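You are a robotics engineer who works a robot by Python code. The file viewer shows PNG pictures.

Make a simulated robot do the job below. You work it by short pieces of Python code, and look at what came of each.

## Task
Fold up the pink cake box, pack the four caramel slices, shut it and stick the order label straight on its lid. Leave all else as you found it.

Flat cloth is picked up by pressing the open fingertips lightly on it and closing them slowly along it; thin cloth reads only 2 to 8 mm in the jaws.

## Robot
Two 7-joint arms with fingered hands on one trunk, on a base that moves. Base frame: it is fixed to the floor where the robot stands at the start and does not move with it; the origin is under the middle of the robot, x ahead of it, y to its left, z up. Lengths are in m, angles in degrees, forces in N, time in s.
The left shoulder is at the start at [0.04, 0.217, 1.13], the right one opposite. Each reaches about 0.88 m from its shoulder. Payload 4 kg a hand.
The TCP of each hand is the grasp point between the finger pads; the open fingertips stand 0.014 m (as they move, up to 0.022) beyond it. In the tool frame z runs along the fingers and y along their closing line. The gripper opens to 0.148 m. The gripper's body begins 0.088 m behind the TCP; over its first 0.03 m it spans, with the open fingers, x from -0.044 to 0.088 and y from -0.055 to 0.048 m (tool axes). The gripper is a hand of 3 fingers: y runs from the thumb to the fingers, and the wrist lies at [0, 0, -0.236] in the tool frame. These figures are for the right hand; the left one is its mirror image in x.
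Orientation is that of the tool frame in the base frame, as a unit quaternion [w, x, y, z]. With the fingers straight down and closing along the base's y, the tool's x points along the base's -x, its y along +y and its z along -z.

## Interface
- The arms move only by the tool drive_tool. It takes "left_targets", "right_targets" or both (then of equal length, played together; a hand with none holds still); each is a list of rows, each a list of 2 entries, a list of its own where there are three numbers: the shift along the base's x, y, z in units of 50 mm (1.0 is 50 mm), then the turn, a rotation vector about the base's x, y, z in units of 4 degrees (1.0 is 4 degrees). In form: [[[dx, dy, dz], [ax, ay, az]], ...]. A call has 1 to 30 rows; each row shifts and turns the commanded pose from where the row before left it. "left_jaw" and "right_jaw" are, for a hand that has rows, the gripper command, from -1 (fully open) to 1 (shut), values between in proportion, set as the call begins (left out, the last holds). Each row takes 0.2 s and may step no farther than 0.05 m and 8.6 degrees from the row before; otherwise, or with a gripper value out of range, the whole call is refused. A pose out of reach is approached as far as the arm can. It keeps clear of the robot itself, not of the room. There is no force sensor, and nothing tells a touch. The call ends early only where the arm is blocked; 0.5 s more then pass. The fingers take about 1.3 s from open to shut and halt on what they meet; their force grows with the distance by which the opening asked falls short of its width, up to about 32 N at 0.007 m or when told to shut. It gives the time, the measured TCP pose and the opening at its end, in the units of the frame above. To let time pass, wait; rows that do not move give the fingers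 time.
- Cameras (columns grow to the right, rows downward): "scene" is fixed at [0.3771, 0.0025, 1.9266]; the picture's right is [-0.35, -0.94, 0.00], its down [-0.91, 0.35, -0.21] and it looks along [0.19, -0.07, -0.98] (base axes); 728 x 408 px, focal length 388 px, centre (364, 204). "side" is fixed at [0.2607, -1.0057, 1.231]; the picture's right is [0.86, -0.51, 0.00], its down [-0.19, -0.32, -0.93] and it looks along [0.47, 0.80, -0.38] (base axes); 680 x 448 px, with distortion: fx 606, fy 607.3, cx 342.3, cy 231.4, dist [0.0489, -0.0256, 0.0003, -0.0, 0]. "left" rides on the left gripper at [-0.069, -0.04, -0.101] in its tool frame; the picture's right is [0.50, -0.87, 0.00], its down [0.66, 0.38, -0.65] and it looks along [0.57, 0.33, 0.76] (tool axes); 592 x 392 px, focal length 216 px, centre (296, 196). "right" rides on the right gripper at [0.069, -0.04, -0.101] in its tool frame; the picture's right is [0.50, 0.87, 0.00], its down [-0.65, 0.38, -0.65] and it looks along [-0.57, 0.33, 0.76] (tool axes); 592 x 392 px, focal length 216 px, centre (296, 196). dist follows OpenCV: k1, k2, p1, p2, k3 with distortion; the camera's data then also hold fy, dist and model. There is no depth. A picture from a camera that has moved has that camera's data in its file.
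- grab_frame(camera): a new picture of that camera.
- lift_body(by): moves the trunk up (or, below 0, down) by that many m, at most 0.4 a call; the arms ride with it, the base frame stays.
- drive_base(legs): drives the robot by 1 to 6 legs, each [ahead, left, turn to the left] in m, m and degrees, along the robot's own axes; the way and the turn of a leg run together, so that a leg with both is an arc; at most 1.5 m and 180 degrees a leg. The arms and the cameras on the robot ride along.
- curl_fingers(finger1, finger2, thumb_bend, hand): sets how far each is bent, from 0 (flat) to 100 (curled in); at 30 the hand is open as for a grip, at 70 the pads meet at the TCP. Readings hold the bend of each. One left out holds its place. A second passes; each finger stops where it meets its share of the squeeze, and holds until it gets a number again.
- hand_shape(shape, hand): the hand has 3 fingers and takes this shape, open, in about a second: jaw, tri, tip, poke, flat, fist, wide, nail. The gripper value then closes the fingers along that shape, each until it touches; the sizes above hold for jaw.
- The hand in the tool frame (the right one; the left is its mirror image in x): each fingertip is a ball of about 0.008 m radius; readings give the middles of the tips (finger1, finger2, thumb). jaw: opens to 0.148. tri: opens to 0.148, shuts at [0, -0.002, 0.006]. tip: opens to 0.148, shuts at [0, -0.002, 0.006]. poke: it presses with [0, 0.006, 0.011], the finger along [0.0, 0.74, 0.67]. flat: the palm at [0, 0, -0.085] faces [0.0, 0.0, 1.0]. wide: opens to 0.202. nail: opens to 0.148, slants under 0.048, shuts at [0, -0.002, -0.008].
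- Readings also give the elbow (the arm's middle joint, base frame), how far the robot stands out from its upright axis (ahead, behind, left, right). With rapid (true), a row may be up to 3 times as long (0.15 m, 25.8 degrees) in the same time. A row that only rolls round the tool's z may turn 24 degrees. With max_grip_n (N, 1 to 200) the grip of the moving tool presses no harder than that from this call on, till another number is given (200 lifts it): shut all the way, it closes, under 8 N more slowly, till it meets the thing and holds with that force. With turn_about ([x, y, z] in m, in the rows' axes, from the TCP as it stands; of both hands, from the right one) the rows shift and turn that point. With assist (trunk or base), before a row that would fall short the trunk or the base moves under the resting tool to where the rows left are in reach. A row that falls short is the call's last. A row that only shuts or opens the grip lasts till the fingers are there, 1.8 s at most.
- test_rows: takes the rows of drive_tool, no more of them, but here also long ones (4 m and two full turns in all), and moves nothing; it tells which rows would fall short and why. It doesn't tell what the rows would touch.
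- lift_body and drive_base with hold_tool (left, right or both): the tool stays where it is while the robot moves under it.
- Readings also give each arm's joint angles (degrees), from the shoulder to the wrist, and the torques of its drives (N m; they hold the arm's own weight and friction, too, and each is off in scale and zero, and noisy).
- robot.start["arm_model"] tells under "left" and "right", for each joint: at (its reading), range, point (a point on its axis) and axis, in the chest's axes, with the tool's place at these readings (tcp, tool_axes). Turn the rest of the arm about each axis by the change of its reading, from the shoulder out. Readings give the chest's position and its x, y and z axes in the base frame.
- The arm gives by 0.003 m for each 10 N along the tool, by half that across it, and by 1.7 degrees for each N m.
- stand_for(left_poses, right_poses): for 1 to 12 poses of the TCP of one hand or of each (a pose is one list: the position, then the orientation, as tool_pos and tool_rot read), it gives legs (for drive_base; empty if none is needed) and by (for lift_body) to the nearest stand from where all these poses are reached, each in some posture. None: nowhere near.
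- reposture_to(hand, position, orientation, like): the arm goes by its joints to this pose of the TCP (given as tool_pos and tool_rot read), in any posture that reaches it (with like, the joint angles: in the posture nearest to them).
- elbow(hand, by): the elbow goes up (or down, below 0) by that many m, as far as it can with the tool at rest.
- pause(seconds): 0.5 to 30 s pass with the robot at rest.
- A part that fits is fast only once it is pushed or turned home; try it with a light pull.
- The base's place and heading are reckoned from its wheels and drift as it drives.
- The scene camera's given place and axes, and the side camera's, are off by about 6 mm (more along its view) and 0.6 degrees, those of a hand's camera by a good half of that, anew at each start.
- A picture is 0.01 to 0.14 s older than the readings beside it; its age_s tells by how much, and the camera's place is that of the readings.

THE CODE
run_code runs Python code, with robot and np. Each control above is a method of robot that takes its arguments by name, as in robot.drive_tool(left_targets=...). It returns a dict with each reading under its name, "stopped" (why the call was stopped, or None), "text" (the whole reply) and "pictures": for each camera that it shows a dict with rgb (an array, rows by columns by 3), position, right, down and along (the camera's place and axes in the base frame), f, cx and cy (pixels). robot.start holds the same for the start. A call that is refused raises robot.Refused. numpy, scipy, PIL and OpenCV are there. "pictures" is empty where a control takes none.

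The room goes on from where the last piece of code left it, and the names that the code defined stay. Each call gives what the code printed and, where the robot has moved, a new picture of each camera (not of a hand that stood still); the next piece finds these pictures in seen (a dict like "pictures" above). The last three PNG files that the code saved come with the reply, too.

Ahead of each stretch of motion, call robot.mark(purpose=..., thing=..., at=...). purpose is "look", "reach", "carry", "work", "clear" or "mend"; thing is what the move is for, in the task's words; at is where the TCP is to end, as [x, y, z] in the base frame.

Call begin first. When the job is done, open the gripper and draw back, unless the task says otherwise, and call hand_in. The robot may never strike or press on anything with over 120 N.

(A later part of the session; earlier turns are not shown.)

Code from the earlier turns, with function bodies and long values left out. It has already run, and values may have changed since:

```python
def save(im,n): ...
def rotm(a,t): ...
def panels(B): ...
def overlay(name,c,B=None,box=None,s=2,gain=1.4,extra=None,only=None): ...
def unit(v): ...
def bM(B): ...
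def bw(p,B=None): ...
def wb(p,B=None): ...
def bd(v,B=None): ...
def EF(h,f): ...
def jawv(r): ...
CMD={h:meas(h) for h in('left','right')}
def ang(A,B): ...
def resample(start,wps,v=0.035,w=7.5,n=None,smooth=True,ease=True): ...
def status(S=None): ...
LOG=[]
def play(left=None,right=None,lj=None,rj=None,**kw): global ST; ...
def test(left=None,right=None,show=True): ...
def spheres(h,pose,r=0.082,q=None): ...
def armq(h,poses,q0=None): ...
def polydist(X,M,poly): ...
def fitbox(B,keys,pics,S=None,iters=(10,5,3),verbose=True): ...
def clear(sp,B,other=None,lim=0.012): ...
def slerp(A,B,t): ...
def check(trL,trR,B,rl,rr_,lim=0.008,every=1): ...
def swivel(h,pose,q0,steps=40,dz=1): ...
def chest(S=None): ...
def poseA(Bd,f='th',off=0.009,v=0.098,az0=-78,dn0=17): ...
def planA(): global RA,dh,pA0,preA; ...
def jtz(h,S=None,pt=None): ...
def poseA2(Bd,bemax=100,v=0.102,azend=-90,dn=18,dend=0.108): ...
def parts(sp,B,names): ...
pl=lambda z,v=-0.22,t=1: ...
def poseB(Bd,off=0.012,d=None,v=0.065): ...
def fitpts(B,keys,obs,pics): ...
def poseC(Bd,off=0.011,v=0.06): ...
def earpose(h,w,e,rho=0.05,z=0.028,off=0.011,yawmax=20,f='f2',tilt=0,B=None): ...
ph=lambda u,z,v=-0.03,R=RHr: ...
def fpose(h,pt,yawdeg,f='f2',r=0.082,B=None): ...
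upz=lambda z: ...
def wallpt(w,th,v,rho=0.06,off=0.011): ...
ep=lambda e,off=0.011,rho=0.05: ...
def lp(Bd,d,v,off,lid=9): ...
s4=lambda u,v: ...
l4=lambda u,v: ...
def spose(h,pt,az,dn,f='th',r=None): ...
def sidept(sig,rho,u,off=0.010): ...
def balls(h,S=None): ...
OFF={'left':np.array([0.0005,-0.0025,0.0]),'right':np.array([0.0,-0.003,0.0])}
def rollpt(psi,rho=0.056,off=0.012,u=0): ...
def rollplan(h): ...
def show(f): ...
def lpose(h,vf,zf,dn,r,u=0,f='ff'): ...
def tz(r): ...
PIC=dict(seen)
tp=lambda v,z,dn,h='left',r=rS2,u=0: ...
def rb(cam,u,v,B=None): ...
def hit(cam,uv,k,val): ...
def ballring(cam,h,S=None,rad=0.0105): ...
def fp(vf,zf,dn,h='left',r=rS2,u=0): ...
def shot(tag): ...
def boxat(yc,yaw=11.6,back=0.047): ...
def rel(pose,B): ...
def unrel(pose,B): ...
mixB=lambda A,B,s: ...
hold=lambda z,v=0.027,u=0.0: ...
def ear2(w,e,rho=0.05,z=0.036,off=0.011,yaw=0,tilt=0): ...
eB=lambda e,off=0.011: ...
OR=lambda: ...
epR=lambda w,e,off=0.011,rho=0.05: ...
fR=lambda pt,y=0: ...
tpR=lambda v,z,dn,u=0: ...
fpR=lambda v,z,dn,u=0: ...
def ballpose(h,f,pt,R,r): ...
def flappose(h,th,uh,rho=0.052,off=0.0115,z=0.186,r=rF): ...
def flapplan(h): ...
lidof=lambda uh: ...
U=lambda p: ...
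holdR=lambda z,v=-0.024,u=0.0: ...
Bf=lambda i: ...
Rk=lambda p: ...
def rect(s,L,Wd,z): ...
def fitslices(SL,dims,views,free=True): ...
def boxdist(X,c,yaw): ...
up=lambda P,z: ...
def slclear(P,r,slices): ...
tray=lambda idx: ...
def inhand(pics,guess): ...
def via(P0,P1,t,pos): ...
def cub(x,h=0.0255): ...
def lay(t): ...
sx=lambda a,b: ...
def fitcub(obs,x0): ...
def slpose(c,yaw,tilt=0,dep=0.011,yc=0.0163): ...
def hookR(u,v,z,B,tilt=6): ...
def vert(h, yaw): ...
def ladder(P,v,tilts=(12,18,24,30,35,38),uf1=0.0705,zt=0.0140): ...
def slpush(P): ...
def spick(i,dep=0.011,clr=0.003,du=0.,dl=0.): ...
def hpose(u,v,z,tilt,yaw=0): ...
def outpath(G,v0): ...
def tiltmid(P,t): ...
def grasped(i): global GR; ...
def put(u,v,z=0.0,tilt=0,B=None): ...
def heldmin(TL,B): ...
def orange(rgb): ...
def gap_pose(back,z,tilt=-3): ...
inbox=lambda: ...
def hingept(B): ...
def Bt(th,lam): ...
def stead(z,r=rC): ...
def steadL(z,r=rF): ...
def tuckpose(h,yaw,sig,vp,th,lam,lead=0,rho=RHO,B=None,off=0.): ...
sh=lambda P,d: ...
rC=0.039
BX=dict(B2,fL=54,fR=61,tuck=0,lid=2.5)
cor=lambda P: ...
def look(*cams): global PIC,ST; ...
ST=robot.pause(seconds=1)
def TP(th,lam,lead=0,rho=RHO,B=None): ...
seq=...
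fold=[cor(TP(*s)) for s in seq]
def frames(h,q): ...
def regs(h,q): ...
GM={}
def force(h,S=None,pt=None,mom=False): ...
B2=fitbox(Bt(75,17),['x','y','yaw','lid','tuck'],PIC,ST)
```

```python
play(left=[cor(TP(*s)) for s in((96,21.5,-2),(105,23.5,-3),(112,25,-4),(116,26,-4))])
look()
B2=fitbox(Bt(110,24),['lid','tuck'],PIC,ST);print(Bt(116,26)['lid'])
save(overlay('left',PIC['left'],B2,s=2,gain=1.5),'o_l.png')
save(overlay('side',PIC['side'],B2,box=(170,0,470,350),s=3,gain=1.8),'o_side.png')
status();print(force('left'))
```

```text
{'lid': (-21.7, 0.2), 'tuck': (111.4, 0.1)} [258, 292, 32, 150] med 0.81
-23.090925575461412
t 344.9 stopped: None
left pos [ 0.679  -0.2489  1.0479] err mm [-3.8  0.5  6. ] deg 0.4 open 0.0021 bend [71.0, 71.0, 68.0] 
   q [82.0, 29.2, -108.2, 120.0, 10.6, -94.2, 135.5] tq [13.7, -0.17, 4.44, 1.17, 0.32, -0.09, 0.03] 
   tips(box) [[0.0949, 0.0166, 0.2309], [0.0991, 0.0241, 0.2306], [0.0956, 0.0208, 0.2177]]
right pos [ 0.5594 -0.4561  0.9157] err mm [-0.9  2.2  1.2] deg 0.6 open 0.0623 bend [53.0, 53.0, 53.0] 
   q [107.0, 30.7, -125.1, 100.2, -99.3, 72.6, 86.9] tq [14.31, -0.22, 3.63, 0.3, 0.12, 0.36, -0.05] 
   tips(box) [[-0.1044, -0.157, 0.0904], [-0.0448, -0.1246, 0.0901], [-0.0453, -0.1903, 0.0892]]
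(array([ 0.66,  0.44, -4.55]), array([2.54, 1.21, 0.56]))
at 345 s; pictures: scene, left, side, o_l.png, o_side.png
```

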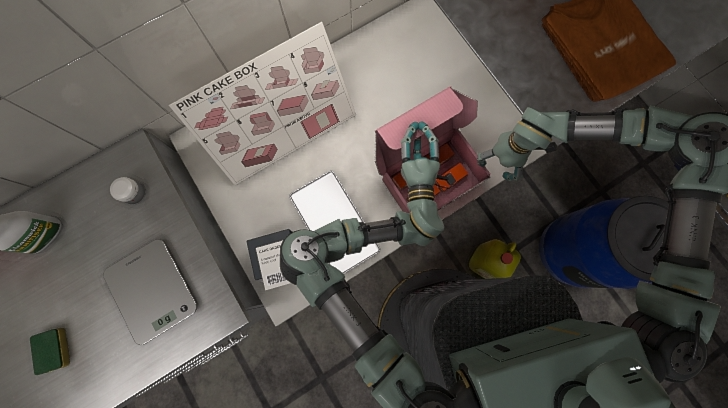

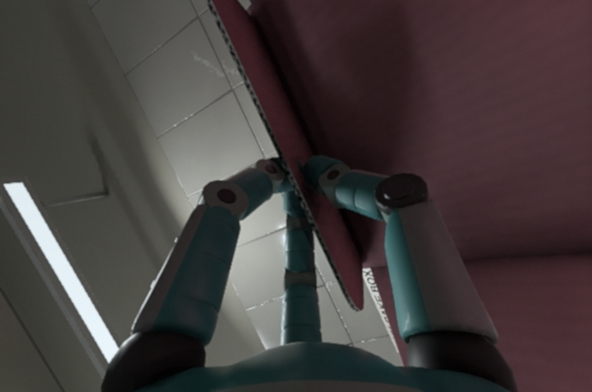

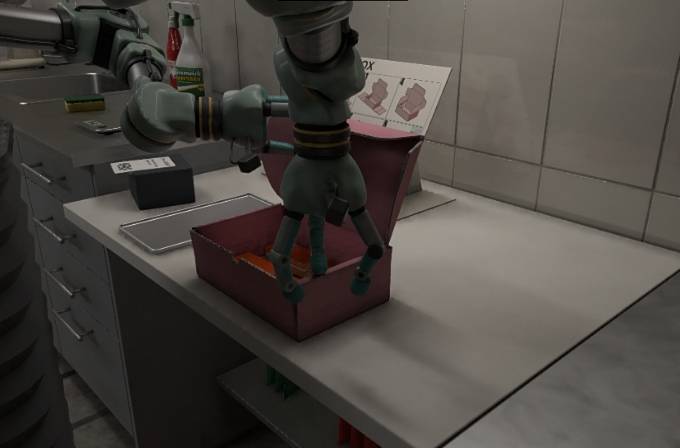

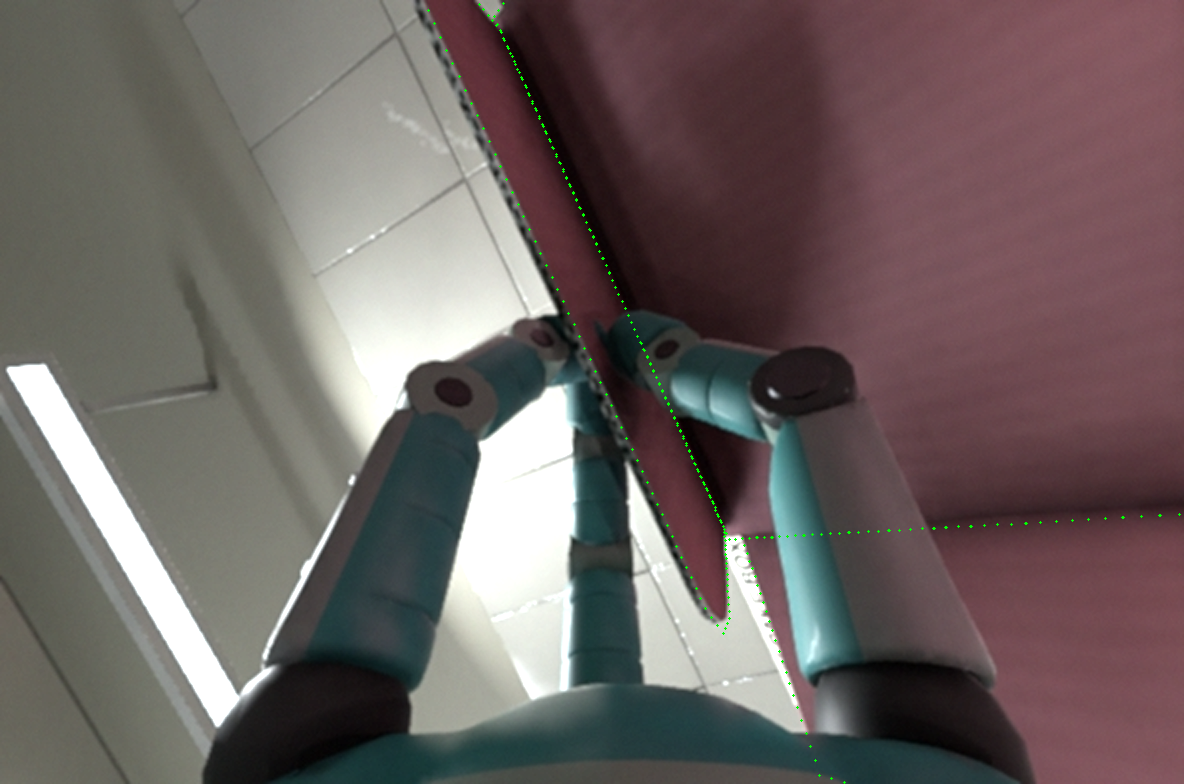

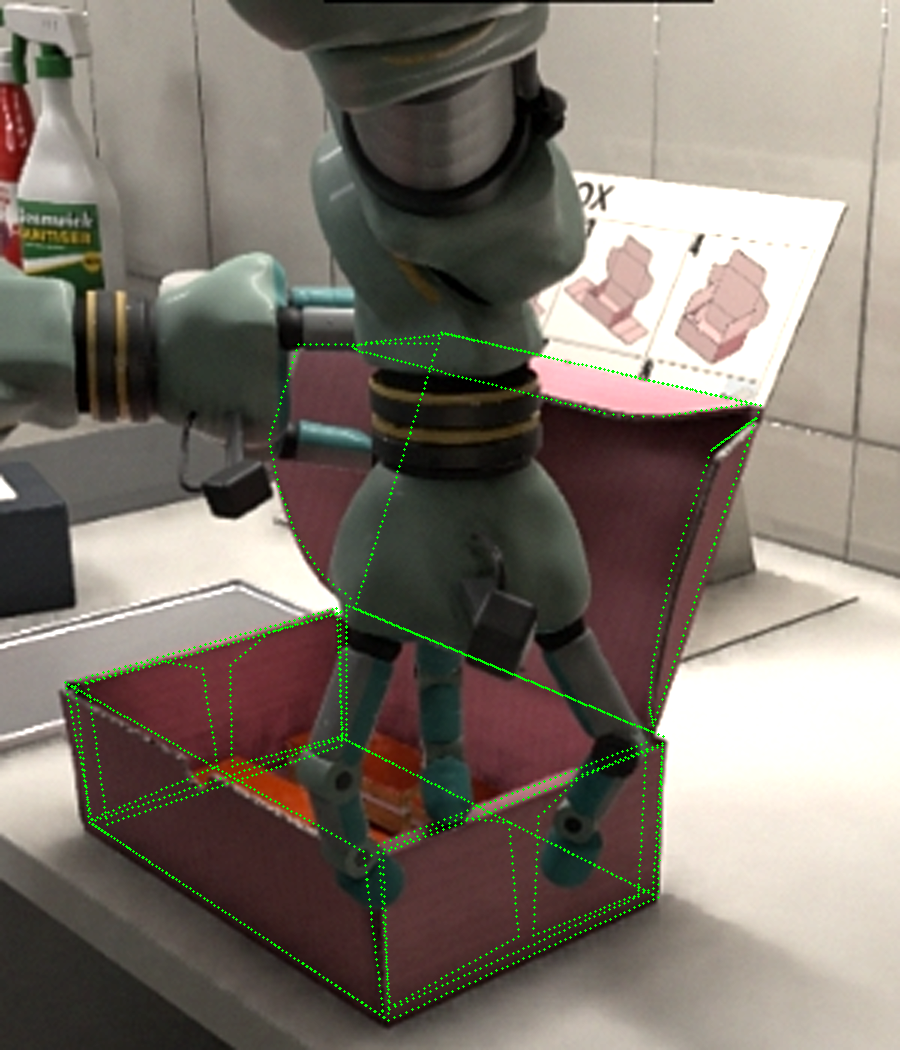

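```python
def Bc(al,fl=96,tk=55): return dict(BX,lid=180-BX['B']-al,fL=fl,fR=fl,tuck=tk)
def lidxy(al,s,n,B=None):
    "point s along the lid from its hinge, n below its plane"
    a=np.radians(al);return hingept(B or BX)+s*np.array([-np.cos(a),np.sin(a)])+n*np.array([-np.sin(a),-np.cos(a)])
def Rc1(h,tilt,yaw,pitch=0):
    s=1 if h=='left' else -1
    return rotm(bd([0,1,0]),-np.radians(pitch))@rotm(bd([1,0,0]),-s*np.radians(tilt))@vert(h,-s*yaw)
def c1pose(h,al,fl=96,s_=0.105,n=0.038,out=0.,R=None,r=None):
    s=1 if h=='left' else -1;t=np.radians(fl);q=lidxy(al,s_,n*np.sin(t)-0.0115*np.cos(t))
    return ballpose(h,'f1',[q[0],s*(0.1125+n*np.cos(t)+0.0115*np.sin(t)+out),q[1]],R if R is not None else RC[h],r or rC)
def perfinger(h,P,B,r):
    sp=spheres(h,P,r);X=np.array([s[1] for s in sp]);rr_=np.array([s[2] for s in sp]);nm=np.array([s[0] for s in sp]);pn=panels(B);k='L' if h=='left' else 'R'
    d={n:polydist(X,pn[n][1],pn[n][2])-rr_ for n in('lid','f'+k,'tuck','o'+k)};o=[]
    for n,g in(('f'+k,'f12'),('f'+k,'f11'),('f'+k,'f10'),('lid','f22'),('lid','f21'),('lid','f20'),('lid','palm'),('tuck',None),('o'+k,None)):
        o.append(int(round(1000*(d[n][nm==g].min() if g else d[n].min()))))
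    return o
print('cols: flap f12 f11 f10 | lid f22 f21 f20 palm | tuck wall')
for tilt,yaw in((15,119),(20,119),(20,125),(25,122)):
    RC={h:Rc1(h,tilt,yaw) for h in('left','right')};print(tilt,yaw)
    for al in(89,75,60,45,36):
        P=c1pose('left',al);b=wb(P[0]+P[1]@(unit(EF('left','f2'))*(rC+0.003)+[0,0,0.007]));a=np.radians(al);d=b[[0,2]]-hingept(BX)
        print('  ',al,perfinger('left',P,Bc(al),rC),'f2 s %.3f v %.3f'%(d@[-np.cos(a),np.sin(a)],b[1]))
```

```text
cols: flap f12 f11 f10 | lid f22 f21 f20 palm | tuck wall
15 119
   89 [-2, 3, 20, 11, 16, 22, 44, 21, 91] f2 s 0.113 v 0.086
   75 [-2, 3, 18, 11, 21, 32, 40, 18, 76] f2 s 0.097 v 0.086
   60 [-2, 2, 14, 6, 20, 40, 36, 16, 58] f2 s 0.081 v 0.086
   45 [-2, 2, 9, -2, 15, 41, 39, 15, 36] f2 s 0.066 v 0.086
   36 [-1, 2, 7, -9, 9, 39, 45, 15, 19] f2 s 0.059 v 0.086
20 119
   89 [-2, 5, 22, 11, 17, 23, 46, 20, 88] f2 s 0.116 v 0.087
   75 [-2, 4, 21, 11, 21, 33, 43, 24, 73] f2 s 0.100 v 0.087
   60 [-2, 4, 17, 8, 22, 42, 40, 21, 55] f2 s 0.084 v 0.087
   45 [-2, 3, 13, 0, 17, 43, 43, 20, 34] f2 s 0.069 v 0.087
   36 [-2, 3, 11, -7, 12, 41, 48, 19, 19] f2 s 0.061 v 0.087
20 125
   89 [-2, 6, 23, 7, 12, 19, 46, 15, 90] f2 s 0.118 v 0.081
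   75 [-2, 5, 22, 8, 17, 29, 42, 25, 73] f2 s 0.103 v 0.081
   60 [-2, 5, 19, 5, 19, 38, 39, 23, 54] f2 s 0.088 v 0.081
   45 [-2, 4, 15, -1, 15, 41, 42, 22, 32] f2 s 0.073 v 0.081
   36 [-2, 4, 13, -7, 11, 40, 48, 21, 19] f2 s 0.065 v 0.081
25 122
   89 [-2, 6, 25, 9, 14, 23, 49, 17, 86] f2 s 0.120 v 0.085
   75 [-2, 6, 24, 11, 20, 32, 46, 30, 70] f2 s 0.105 v 0.085
   60 [-2, 6, 21, 8, 22, 41, 44, 27, 51] f2 s 0.088 v 0.085
   45 [-2, 5, 18, 1, 18, 44, 47, 25, 30] f2 s 0.073 v 0.085
   36 [-2, 5, 16, -4, 14, 43, 52, 25, 18] f2 s 0.065 v 0.085
at 345 s; pictures: none, as the robot has not moved
```

```python
RC={h:Rc1(h,20,122) for h in('left','right')};SF=0.112
back=[cor(TP(*s)) for s in((110,24,-4),(100,20,-3),(89,15,-2),(78,10,-1),(68,5.5,0),(60,2.5,0),(55,1.5,0))]
print([round(ang(a[1],b[1]),1) for a,b in zip([CMD['left']]+back,back)])
Bq=dict(BX,tuck=55,lid=90-BX['B']-1.5)
P0=back[-1];preL=c1pose('left',90,s_=SF,out=0.047);preR=c1pose('right',90,s_=SF,out=0.047)
away=(P0[0]-P0[1][:,2]*0.042,P0[1])
TL=resample(P0,[away,via(P0,preL,0.3,bw([-0.025,0.10,0.305])),via(P0,preL,0.7,bw([0.02,0.175,0.295])),via(P0,preL,0.95,preL[0]+bd([-0.01,0.02,0.05])),preL],v=0.03,w=8.0)
R0=CMD['right']
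TR=resample(R0,[up(R0,0.02),via(R0,preR,0.4,bw([-0.04,-0.205,0.15])),via(R0,preR,0.8,preR[0]+bd([-0.045,-0.052,-0.008])),via(R0,preR,1,preR[0]+bd([-0.005,-0.035,0])),preR],v=0.03)
TR=[R0]*(len(TL)-len(TR))+TR
check(back+TL,[R0]*len(back)+TR,lambda i:None if i<len(back)+1 else Bq,rC,rC,lim=0.010)
q,e=armq('left',back+TL);print(abs(np.diff(q,axis=0)).max(0).round(0));test(left=back+TL,right=[R0]*len(back)+TR)
```

```text
[np.float64(4.0), np.float64(5.0), np.float64(5.0), np.float64(5.0), np.float64(4.5), np.float64(5.0), np.float64(4.0)]
8 L {} R {'eFR': 'f22 -1', 'oR': 'f22 -2', 'iR': 'f22 2'}
9 L {} R {'eFR': 'f22 -1', 'oR': 'f22 -2', 'iR': 'f22 2'}
10 L {} R {'eFR': 'f22 -1', 'oR': 'f22 -2', 'iR': 'f22 2'}
11 L {} R {'eFR': 'f22 -1', 'oR': 'f22 -2', 'iR': 'f22 2'}
12 L {} R {'eFR': 'f22 -1', 'oR': 'f22 -2', 'iR': 'f22 2'}
13 L {} R {'eFR': 'f22 -1', 'oR': 'f22 -2', 'iR': 'f22 2'}
22 L {'fL': 'f12 10'} R {}
23 L {'fL': 'f12 7'} R {}
N 24 ik 0.0003 0.0003 [ 99.  42. -97.  89. 130. -84. -36.] [  98.    9. -120.   22.  -75.  108.   17.]
[ 2.  4.  3.  6. 10.  7. 19.]
every row is in reach
left fingertips at the last pose, as now bent (base frame): [[0.638, -0.109, 1.012], [0.647, -0.113, 1.014], [0.647, -0.099, 1.011]]
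right fingertips at the last pose, as now bent (base frame): [[0.672, -0.445, 1.01], [0.722, -0.4, 1.023], [0.736, -0.462, 1.0]]
at 345 s; pictures: scene, side
```

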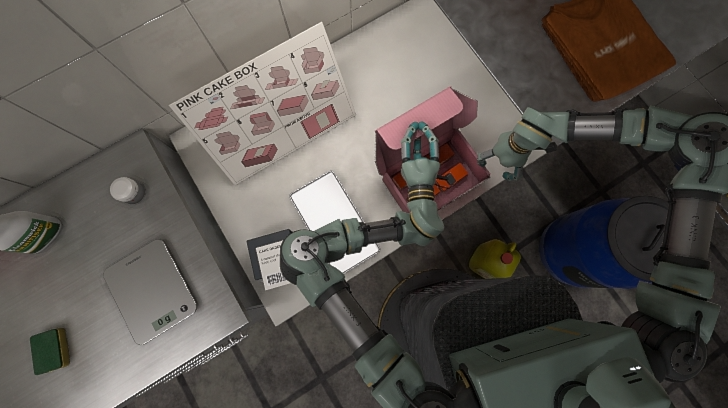

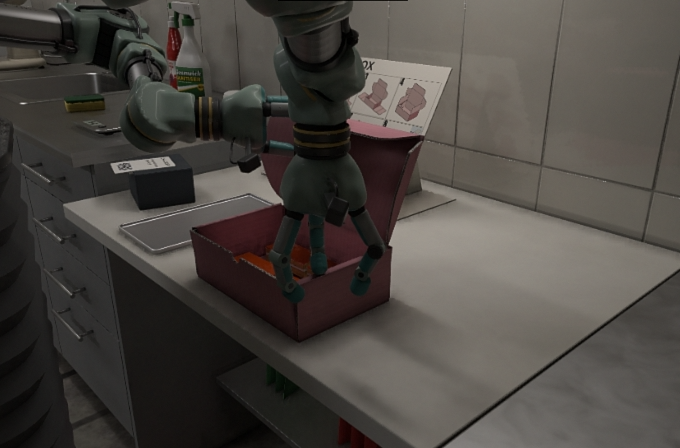

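```python
def C1(h,al,fl=96,out=0.,n=0.038):
    pitch=np.clip((al-55)/35,0,1)*(11 if h=='right' else 4)
    return c1pose(h,al,fl,SF,n,out,Rc1(h,20,122,pitch))
robot.mark(purpose='clear',thing='front tuck of the cake box lid',at=back[-1][0].tolist())
play(left=back)
play(left=[CMD['left']]*2+[away],lj=jawv(rC),max_grip_n=200)
look()
B2=fitbox(Bq,['x','y','yaw','lid','tuck','fL','fR'],PIC,ST)
save(overlay('left',PIC['left'],B2,s=2,gain=1.5),'o_l.png')
save(overlay('side',PIC['side'],B2,box=(170,0,470,350),s=3,gain=1.8),'o_side.png')
status()
```

```text
{'x': (0.592, 0.0003), 'y': (-0.2888, 0.0002), 'yaw': (11.0, 0.1), 'lid': (-4.0, 0.2), 'tuck': (55.1, 0.2), 'fL': (65.9, 2.0), 'fR': (59.7, 2.3)} [274, 293, 64, 142] med 0.70
t 349.1 stopped: None
left pos [ 0.6013 -0.2437  1.1117] err mm [-0.7 -0.6 -0.2] deg 0.2 open 0.0623 bend [53.0, 53.0, 53.0] 
   q [101.0, 32.9, -94.7, 134.3, 65.9, -93.9, 138.5] tq [14.9, -1.55, 5.98, -0.32, -0.61, -0.45, -0.13] 
   tips(box) [[0.0189, 0.0116, 0.3148], [0.0467, 0.0696, 0.2938], [-0.0026, 0.0404, 0.2584]]
right pos [ 0.5587 -0.4549  0.9167] err mm [-1.6  3.4  2.2] deg 0.6 open 0.0623 bend [53.0, 53.0, 53.0] 
   q [107.7, 30.4, -126.1, 100.3, -98.3, 71.7, 87.0] tq [14.74, -0.48, 3.6, -0.8, 0.0, 0.28, -0.14] 
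   tips(box) [[-0.1049, -0.1557, 0.0915], [-0.0446, -0.1232, 0.0915], [-0.0458, -0.1889, 0.0901]]
at 349 s; pictures: scene, left, side, o_l.png, o_side.png
```

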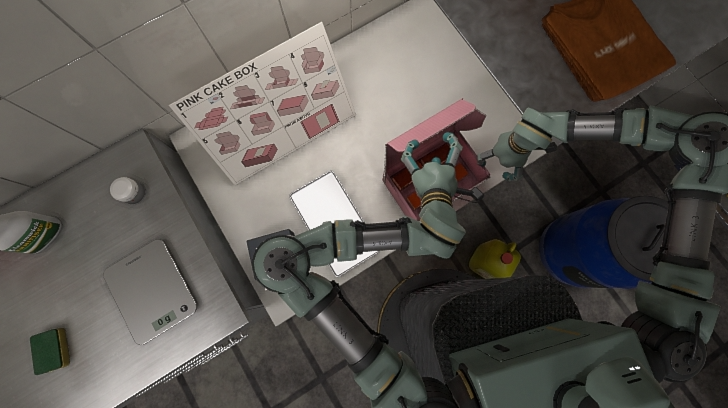

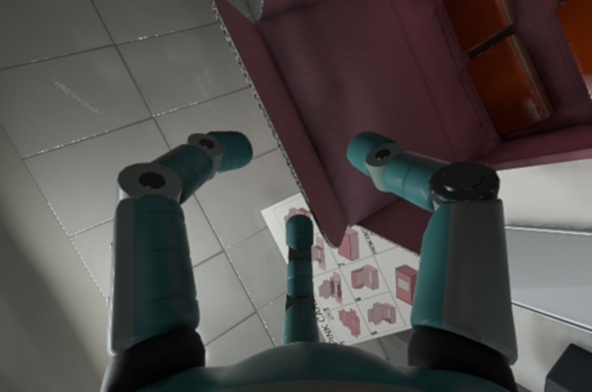

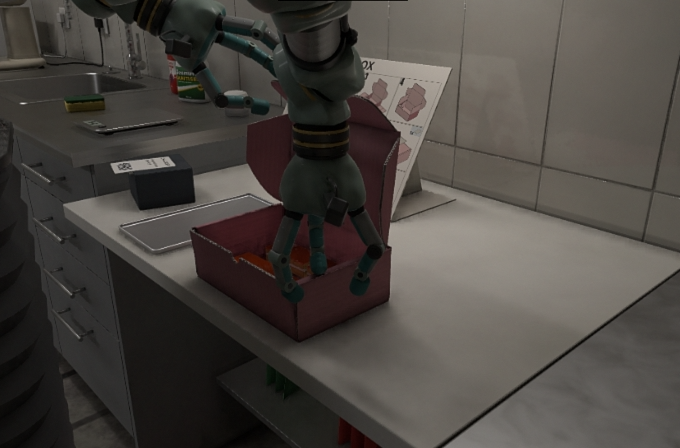

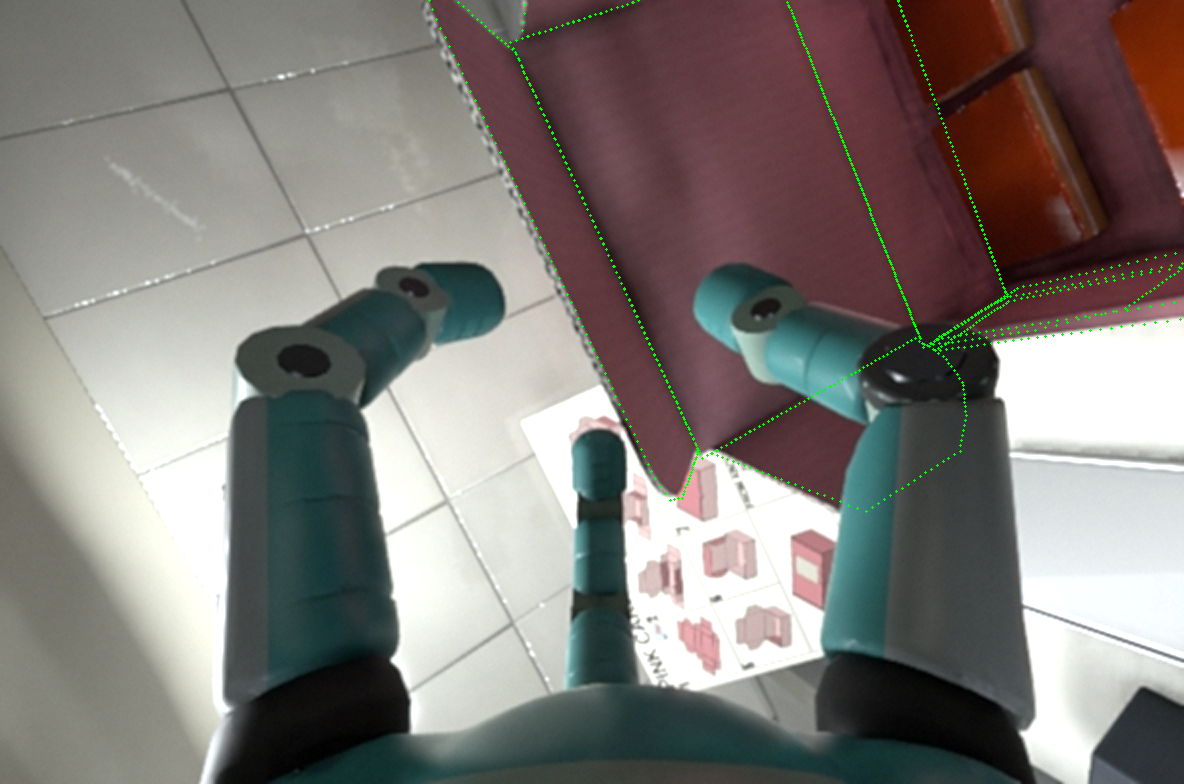

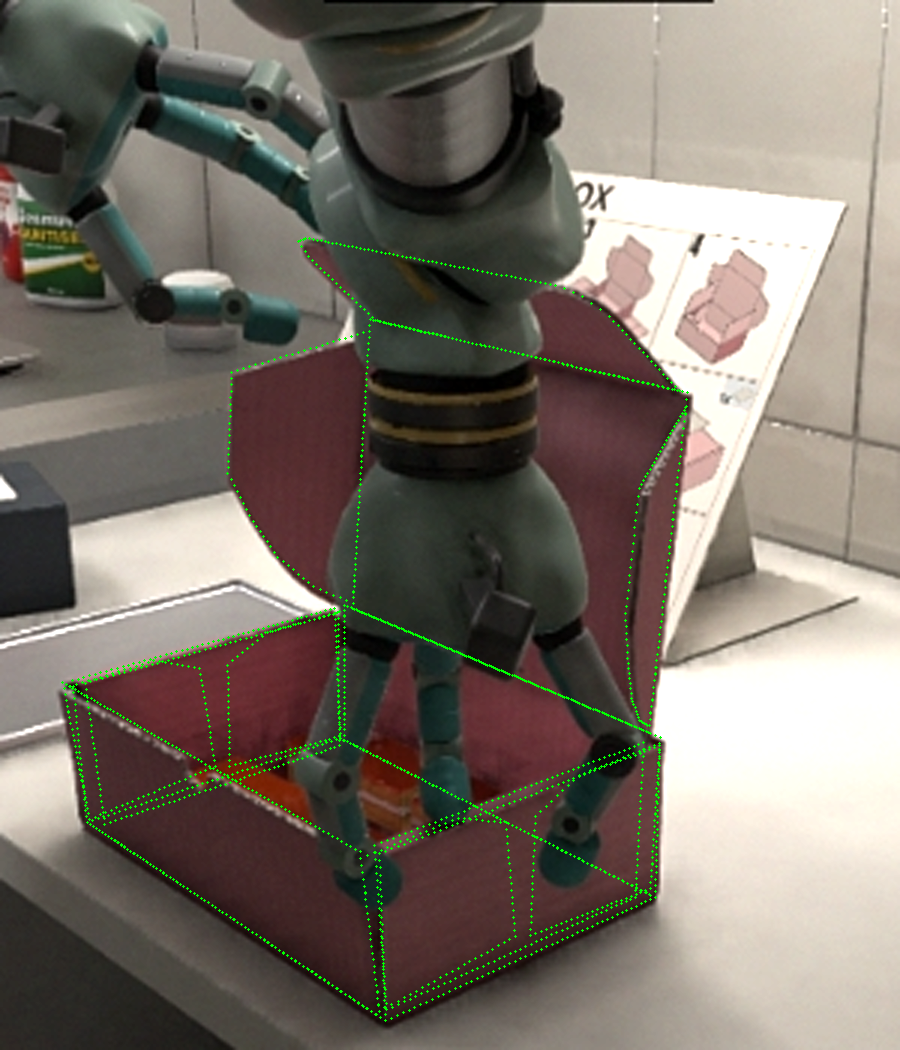

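```python
BX=dict(BX,tuck=55,lid=B2['lid'],fL=54,fR=60);al0=180-BX['B']-BX['lid'];print(al0)
def C1(h,al,fl=96,out=0.,n=0.038):
    k=np.clip((al-55)/42,0,1)
    return c1pose(h,al,fl,SF,n,out,Rc1(h,20-k*(6 if h=='right' else 2),122,k*(9 if h=='right' else 0)))
preL=C1('left',97,out=0.046,n=0.035);preR=C1('right',97,out=0.043,n=0.035)
P0=CMD['left']
TL=resample(P0,[via(P0,preL,0.25,bw([-0.012,0.10,0.305])),via(P0,preL,0.65,bw([0.03,0.175,0.30])),via(P0,preL,0.95,preL[0]+bd([-0.008,0.02,0.055])),preL],v=0.03,w=8.0)
R0=CMD['right']
TR=resample(R0,[up(R0,0.02),via(R0,preR,0.4,bw([-0.035,-0.205,0.15])),via(R0,preR,0.8,preR[0]+bd([-0.05,-0.052,-0.008])),via(R0,preR,1,preR[0]+bd([-0.008,-0.033,0])),preR],v=0.03)
TR=[R0]*(len(TL)-len(TR))+TR
check(TL,TR,BX,rC,rC,lim=0.010)
for al in(97,90,75): print(al,perfinger('right',C1('right',al,n=0.035),Bc(al),rC),perfinger('left',C1('left',al,n=0.035),Bc(al),rC))
q,e=armq('right',TR);print(q[-4:,3].round(0));test(left=TL,right=TR)
```

```text
96.87086610132818
0 L {'tuck': 'f22 5'} R {'eFR': 'f22 -1', 'oR': 'f22 -2', 'iR': 'f22 2'}
1 L {} R {'eFR': 'f22 -1', 'oR': 'f22 -2', 'iR': 'f22 2'}
2 L {} R {'eFR': 'f22 -1', 'oR': 'f22 -2', 'iR': 'f22 2'}
3 L {} R {'eFR': 'f22 -1', 'oR': 'f22 -2', 'iR': 'f22 2'}
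4 L {} R {'eFR': 'f22 -1', 'oR': 'f22 -2', 'iR': 'f22 2'}
5 L {} R {'eFR': 'f22 -1', 'oR': 'f22 -2', 'iR': 'f22 2'}
10 L {} R {'fR': 'f21 8'}
15 L {'fL': 'f11 7'} R {}
N 16 ik 0.0003 0.0003 [ 99.  39. -96.  84. 132. -88. -37.] [ 104.   17. -116.   47.  -78.   87.   38.]
97 [2, 8, 25, 9, 9, 26, 63, 9, 105] [-2, 5, 25, 10, 13, 25, 57, 13, 104]
90 [2, 8, 26, 12, 14, 25, 57, 15, 101] [-2, 5, 26, 12, 17, 26, 53, 19, 98]
75 [2, 8, 26, 15, 23, 33, 51, 24, 88] [-2, 4, 24, 13, 22, 34, 48, 22, 81]
[60. 52. 48. 47.]
every row is in reach
left fingertips at the last pose, as now bent (base frame): [[0.621, -0.113, 1.016], [0.685, -0.134, 1.026], [0.674, -0.071, 1.006]]
right fingertips at the last pose, as now bent (base frame): [[0.688, -0.438, 1.014], [0.735, -0.393, 1.032], [0.752, -0.456, 1.016]]
at 349 s; pictures: scene, side
```

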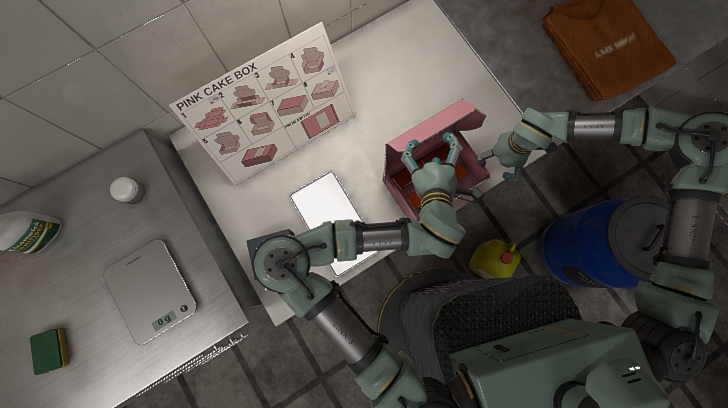

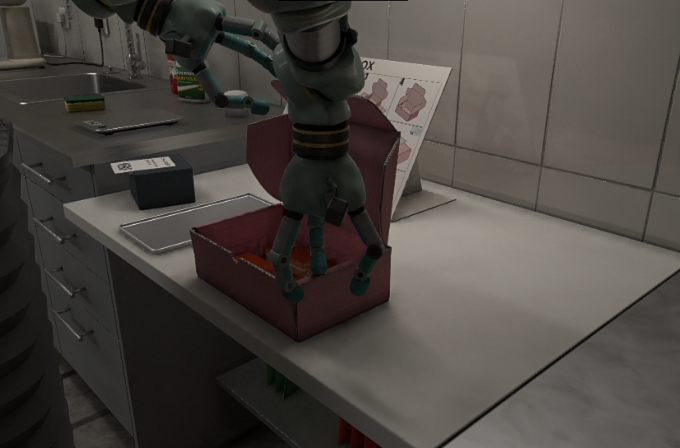

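```python
TL=resample(P0,[via(P0,preL,0.22,bw([-0.026,0.095,0.315])),via(P0,preL,0.65,bw([0.025,0.18,0.305])),via(P0,preL,0.95,preL[0]+bd([-0.008,0.022,0.055])),preL],v=0.03,w=8.0)
TR=resample(R0,[up(R0,0.02),via(R0,preR,0.4,bw([-0.04,-0.212,0.15])),via(R0,preR,0.8,preR[0]+bd([-0.05,-0.058,-0.008])),via(R0,preR,1,preR[0]+bd([-0.008,-0.035,0])),preR],v=0.03)
TR=[R0]*(len(TL)-len(TR))+TR
robot.mark(purpose='reach',thing='side flaps of the cake box lid',at=preL[0].tolist())
play(left=TL,right=TR)
look()
B2=fitbox(BX,['x','y','yaw','B','lid','tuck','fL','fR'],PIC,ST)
save(overlay('left',PIC['left'],B2,s=2,gain=1.5,extra=balls('left')),'o_l.png')
save(overlay('right',PIC['right'],B2,s=2,gain=1.5,extra=balls('right')),'o_r.png')
save(overlay('side',PIC['side'],B2,box=(170,0,470,350),s=3,gain=1.8),'o_side.png')
status();print(wb(balls('left')).round(4),wb(balls('right')).round(4))
```

```text
{'x': (0.593, 0.0002), 'y': (-0.2896, 0.0002), 'yaw': (11.2, 0.1), 'B': (87.1, 0.2), 'lid': (-4.3, 0.3), 'tuck': (57.4, 0.3), 'fL': (62.4, 3.5), 'fR': (62.3, 1.1)} [415, 290, 181, 195] med 0.69
t 353.7 stopped: None
left pos [ 0.6604 -0.1045  1.0197] err mm [-1.8  1.2 -0.9] deg 0.3 open 0.0623 bend [53.0, 53.0, 53.0] 
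   q [97.7, 40.5, -93.6, 86.5, 130.8, -90.4, -34.0] tq [17.69, -1.72, 6.95, -0.4, 0.18, 0.07, -0.06] 
   tips(box) [[0.0626, 0.1673, 0.1938], [0.1204, 0.1337, 0.2046], [0.1213, 0.1981, 0.1847]]
right pos [ 0.7235 -0.4316  1.0256] err mm [-3.1  2.4 -1.5] deg 0.4 open 0.0625 bend [53.0, 53.0, 53.0] 
   q [104.6, 18.8, -114.8, 51.9, -79.6, 85.3, 42.3] tq [21.74, 0.99, 5.19, -1.47, 0.04, -0.08, -0.03] 
   tips(box) [[0.0626, -0.1651, 0.1943], [0.1194, -0.1306, 0.2111], [0.1239, -0.1943, 0.1952]]
[[0.0596 0.1671 0.1929]
 [0.1218 0.1309 0.2044]
 [0.1229 0.2003 0.183 ]] [[ 0.0598 -0.165   0.1929]
 [ 0.121  -0.1278  0.2109]
 [ 0.1257 -0.1964  0.194 ]]
at 354 s; pictures: scene, right, left, side, o_l.png, o_r.png, o_side.png
```

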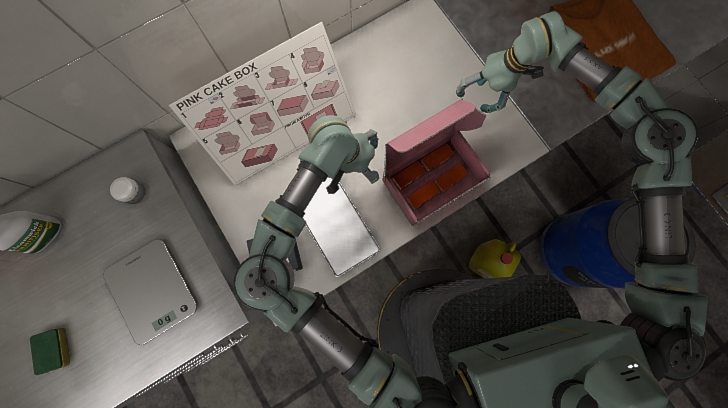

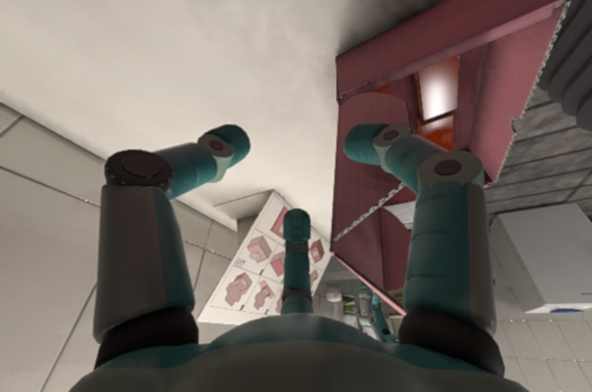

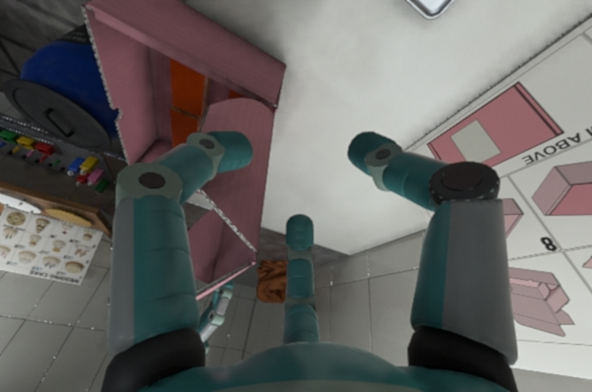

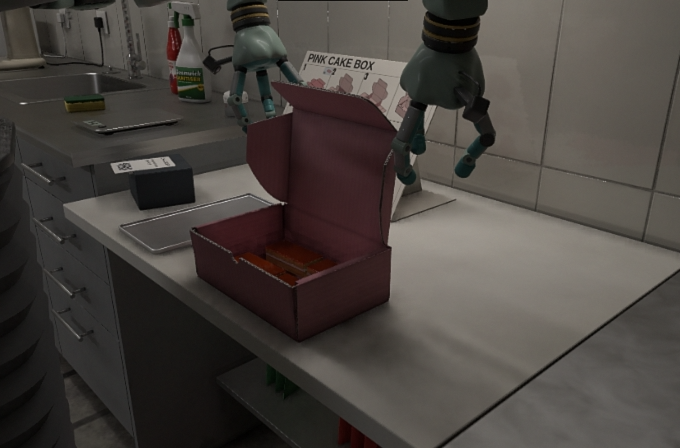

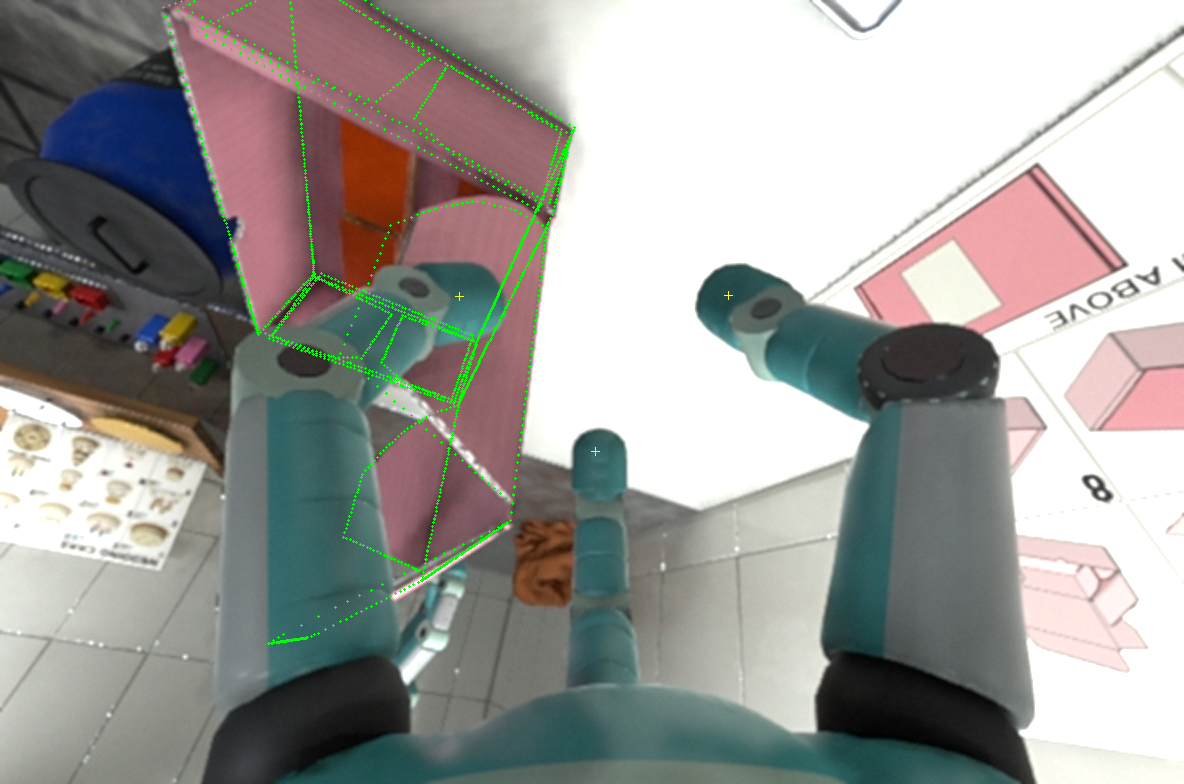

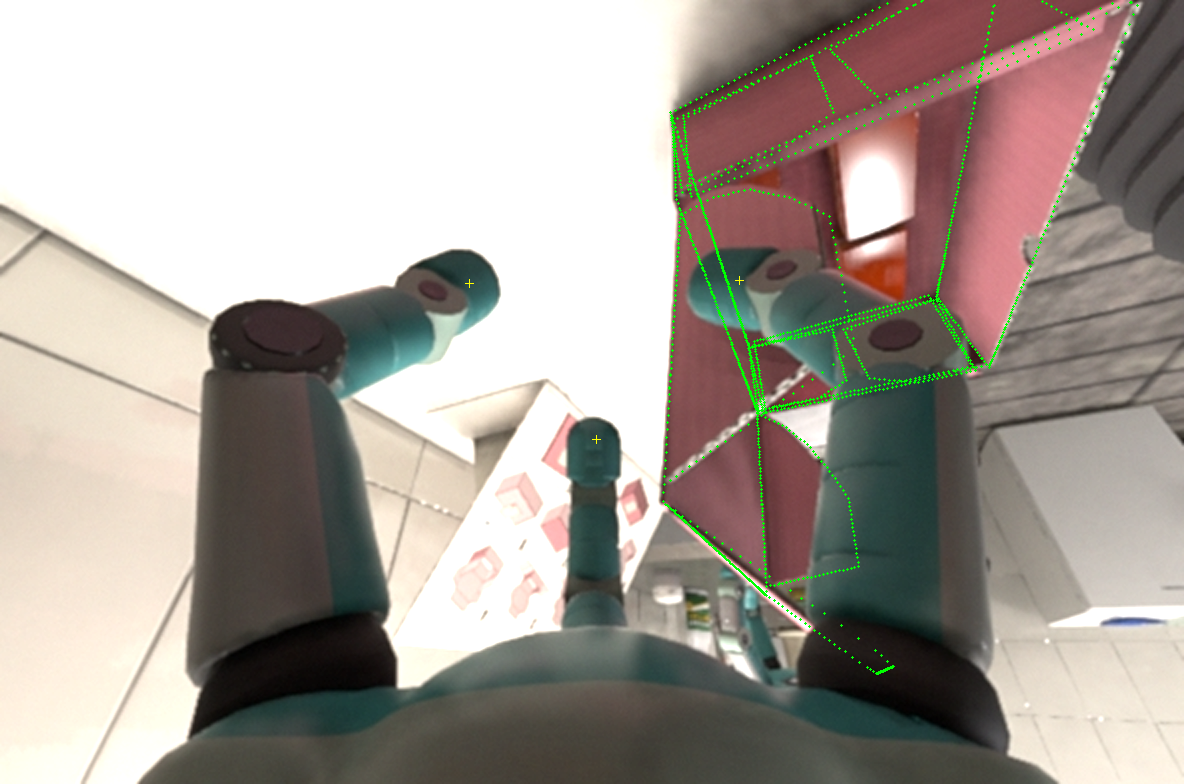

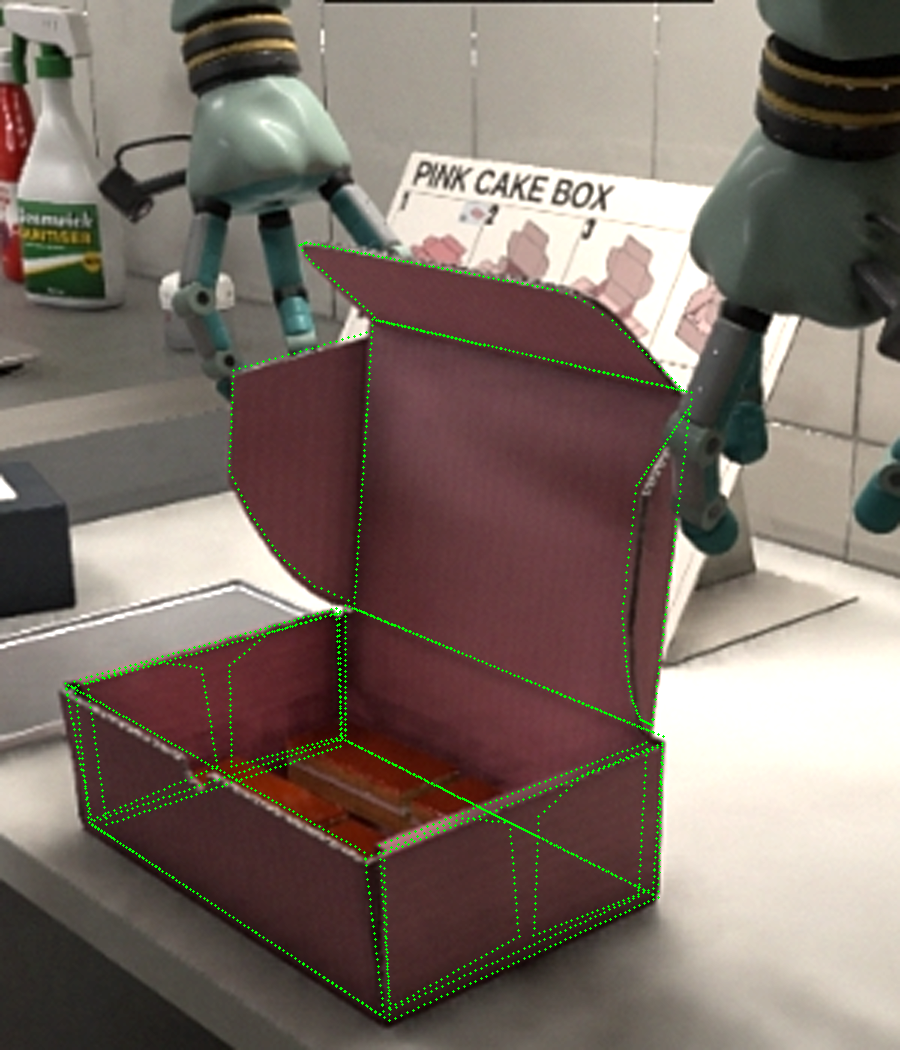

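```python
OFF['left']=np.array([0.0015,-0.0015,0.0005]);OFF['right']=np.array([0.0025,-0.003,0.001])
rows=[(97,60,0.005),(96,70,0),(93.5,82,0),(89,92,0),(83,96,0),(77,96,0),(71,96,0),(67,96,0)]
TL=[C1('left',a,f-(3 if f<65 else 0),o,0.043) for a,f,o in rows];TR=[C1('right',a,f+(2 if f<65 else 0),o,0.043) for a,f,o in rows]
for i in(0,2,4,7): print(perfinger('left',TL[i],Bc(*rows[i][:2]),rC),perfinger('right',TR[i],Bc(*rows[i][:2]),rC))
robot.mark(purpose='work',thing='lid of the cake box (guide its side flaps inside the walls)',at=C1('right',36)[0].tolist())
play(left=TL,right=TR)
look()
B2=fitbox(Bc(67),['x','y','yaw','B','lid','tuck','fL','fR'],PIC,ST);print(180-B2['B']-B2['lid'])
save(overlay('left',PIC['left'],B2,s=2,gain=1.5,extra=balls('left')),'o_l.png')
save(overlay('right',PIC['right'],B2,s=2,gain=1.5,extra=balls('right')),'o_r.png')
save(overlay('side',PIC['side'],B2,box=(170,0,470,350),s=3,gain=1.8),'o_side.png')
status();print(wb(balls('left')).round(4),wb(balls('right')).round(4))
```

```text
[4, 3, 23, 18, 20, 31, 70, 21, 107] [4, 2, 20, 13, 13, 29, 72, 13, 108]
[-3, 1, 24, 8, 11, 24, 58, 12, 104] [2, 4, 24, 7, 7, 24, 63, 8, 105]
[-3, 3, 26, 6, 13, 23, 48, 18, 88] [1, 7, 28, 7, 12, 22, 52, 14, 96]
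[-3, 3, 23, 5, 17, 33, 42, 20, 68] [1, 7, 26, 6, 18, 32, 46, 23, 73]
{'x': (0.5893, 0.0002), 'y': (-0.2899, 0.0002), 'yaw': (10.9, 0.1), 'B': (92.6, 0.2), 'lid': (8.9, 0.3), 'tuck': (56.8, 0.5), 'fL': (92.8, 1.6), 'fR': (101.3, 3.3)} [281, 258, 125, 120] med 0.60
78.4571867470665
t 355.8 stopped: None
left pos [ 0.6108 -0.1615  0.9919] err mm [-1.1  3.1  0.5] deg 0.1 open 0.0623 bend [53.0, 53.0, 53.0] 
   q [96.2, 39.1, -96.1, 100.2, 121.8, -80.6, -23.3] tq [17.2, -1.89, 6.92, -0.26, 0.41, 0.01, 0.09] 
   tips(box) [[0.003, 0.1207, 0.166], [0.0603, 0.087, 0.1778], [0.0618, 0.1512, 0.1561]]
right pos [ 0.6567 -0.3992  0.9946] err mm [-2.2  2.9  0.8] deg 0.3 open 0.063 bend [53.0, 53.0, 53.0] 
   q [104.3, 24.4, -114.9, 70.5, -77.2, 79.8, 54.9] tq [18.66, 0.06, 5.81, -0.49, 0.39, 0.12, 0.0] 
   tips(box) [[0.0017, -0.1195, 0.1667], [0.0605, -0.0854, 0.1806], [0.0633, -0.1485, 0.1595]]
[[0.     0.1205 0.165 ]
 [0.0617 0.0842 0.1778]
 [0.0633 0.1533 0.1543]] [[-0.0013 -0.1192  0.1655]
 [ 0.062  -0.0826  0.1806]
 [ 0.0651 -0.1505  0.1578]]
at 356 s; pictures: scene, right, left, side, o_l.png, o_r.png, o_side.png
```

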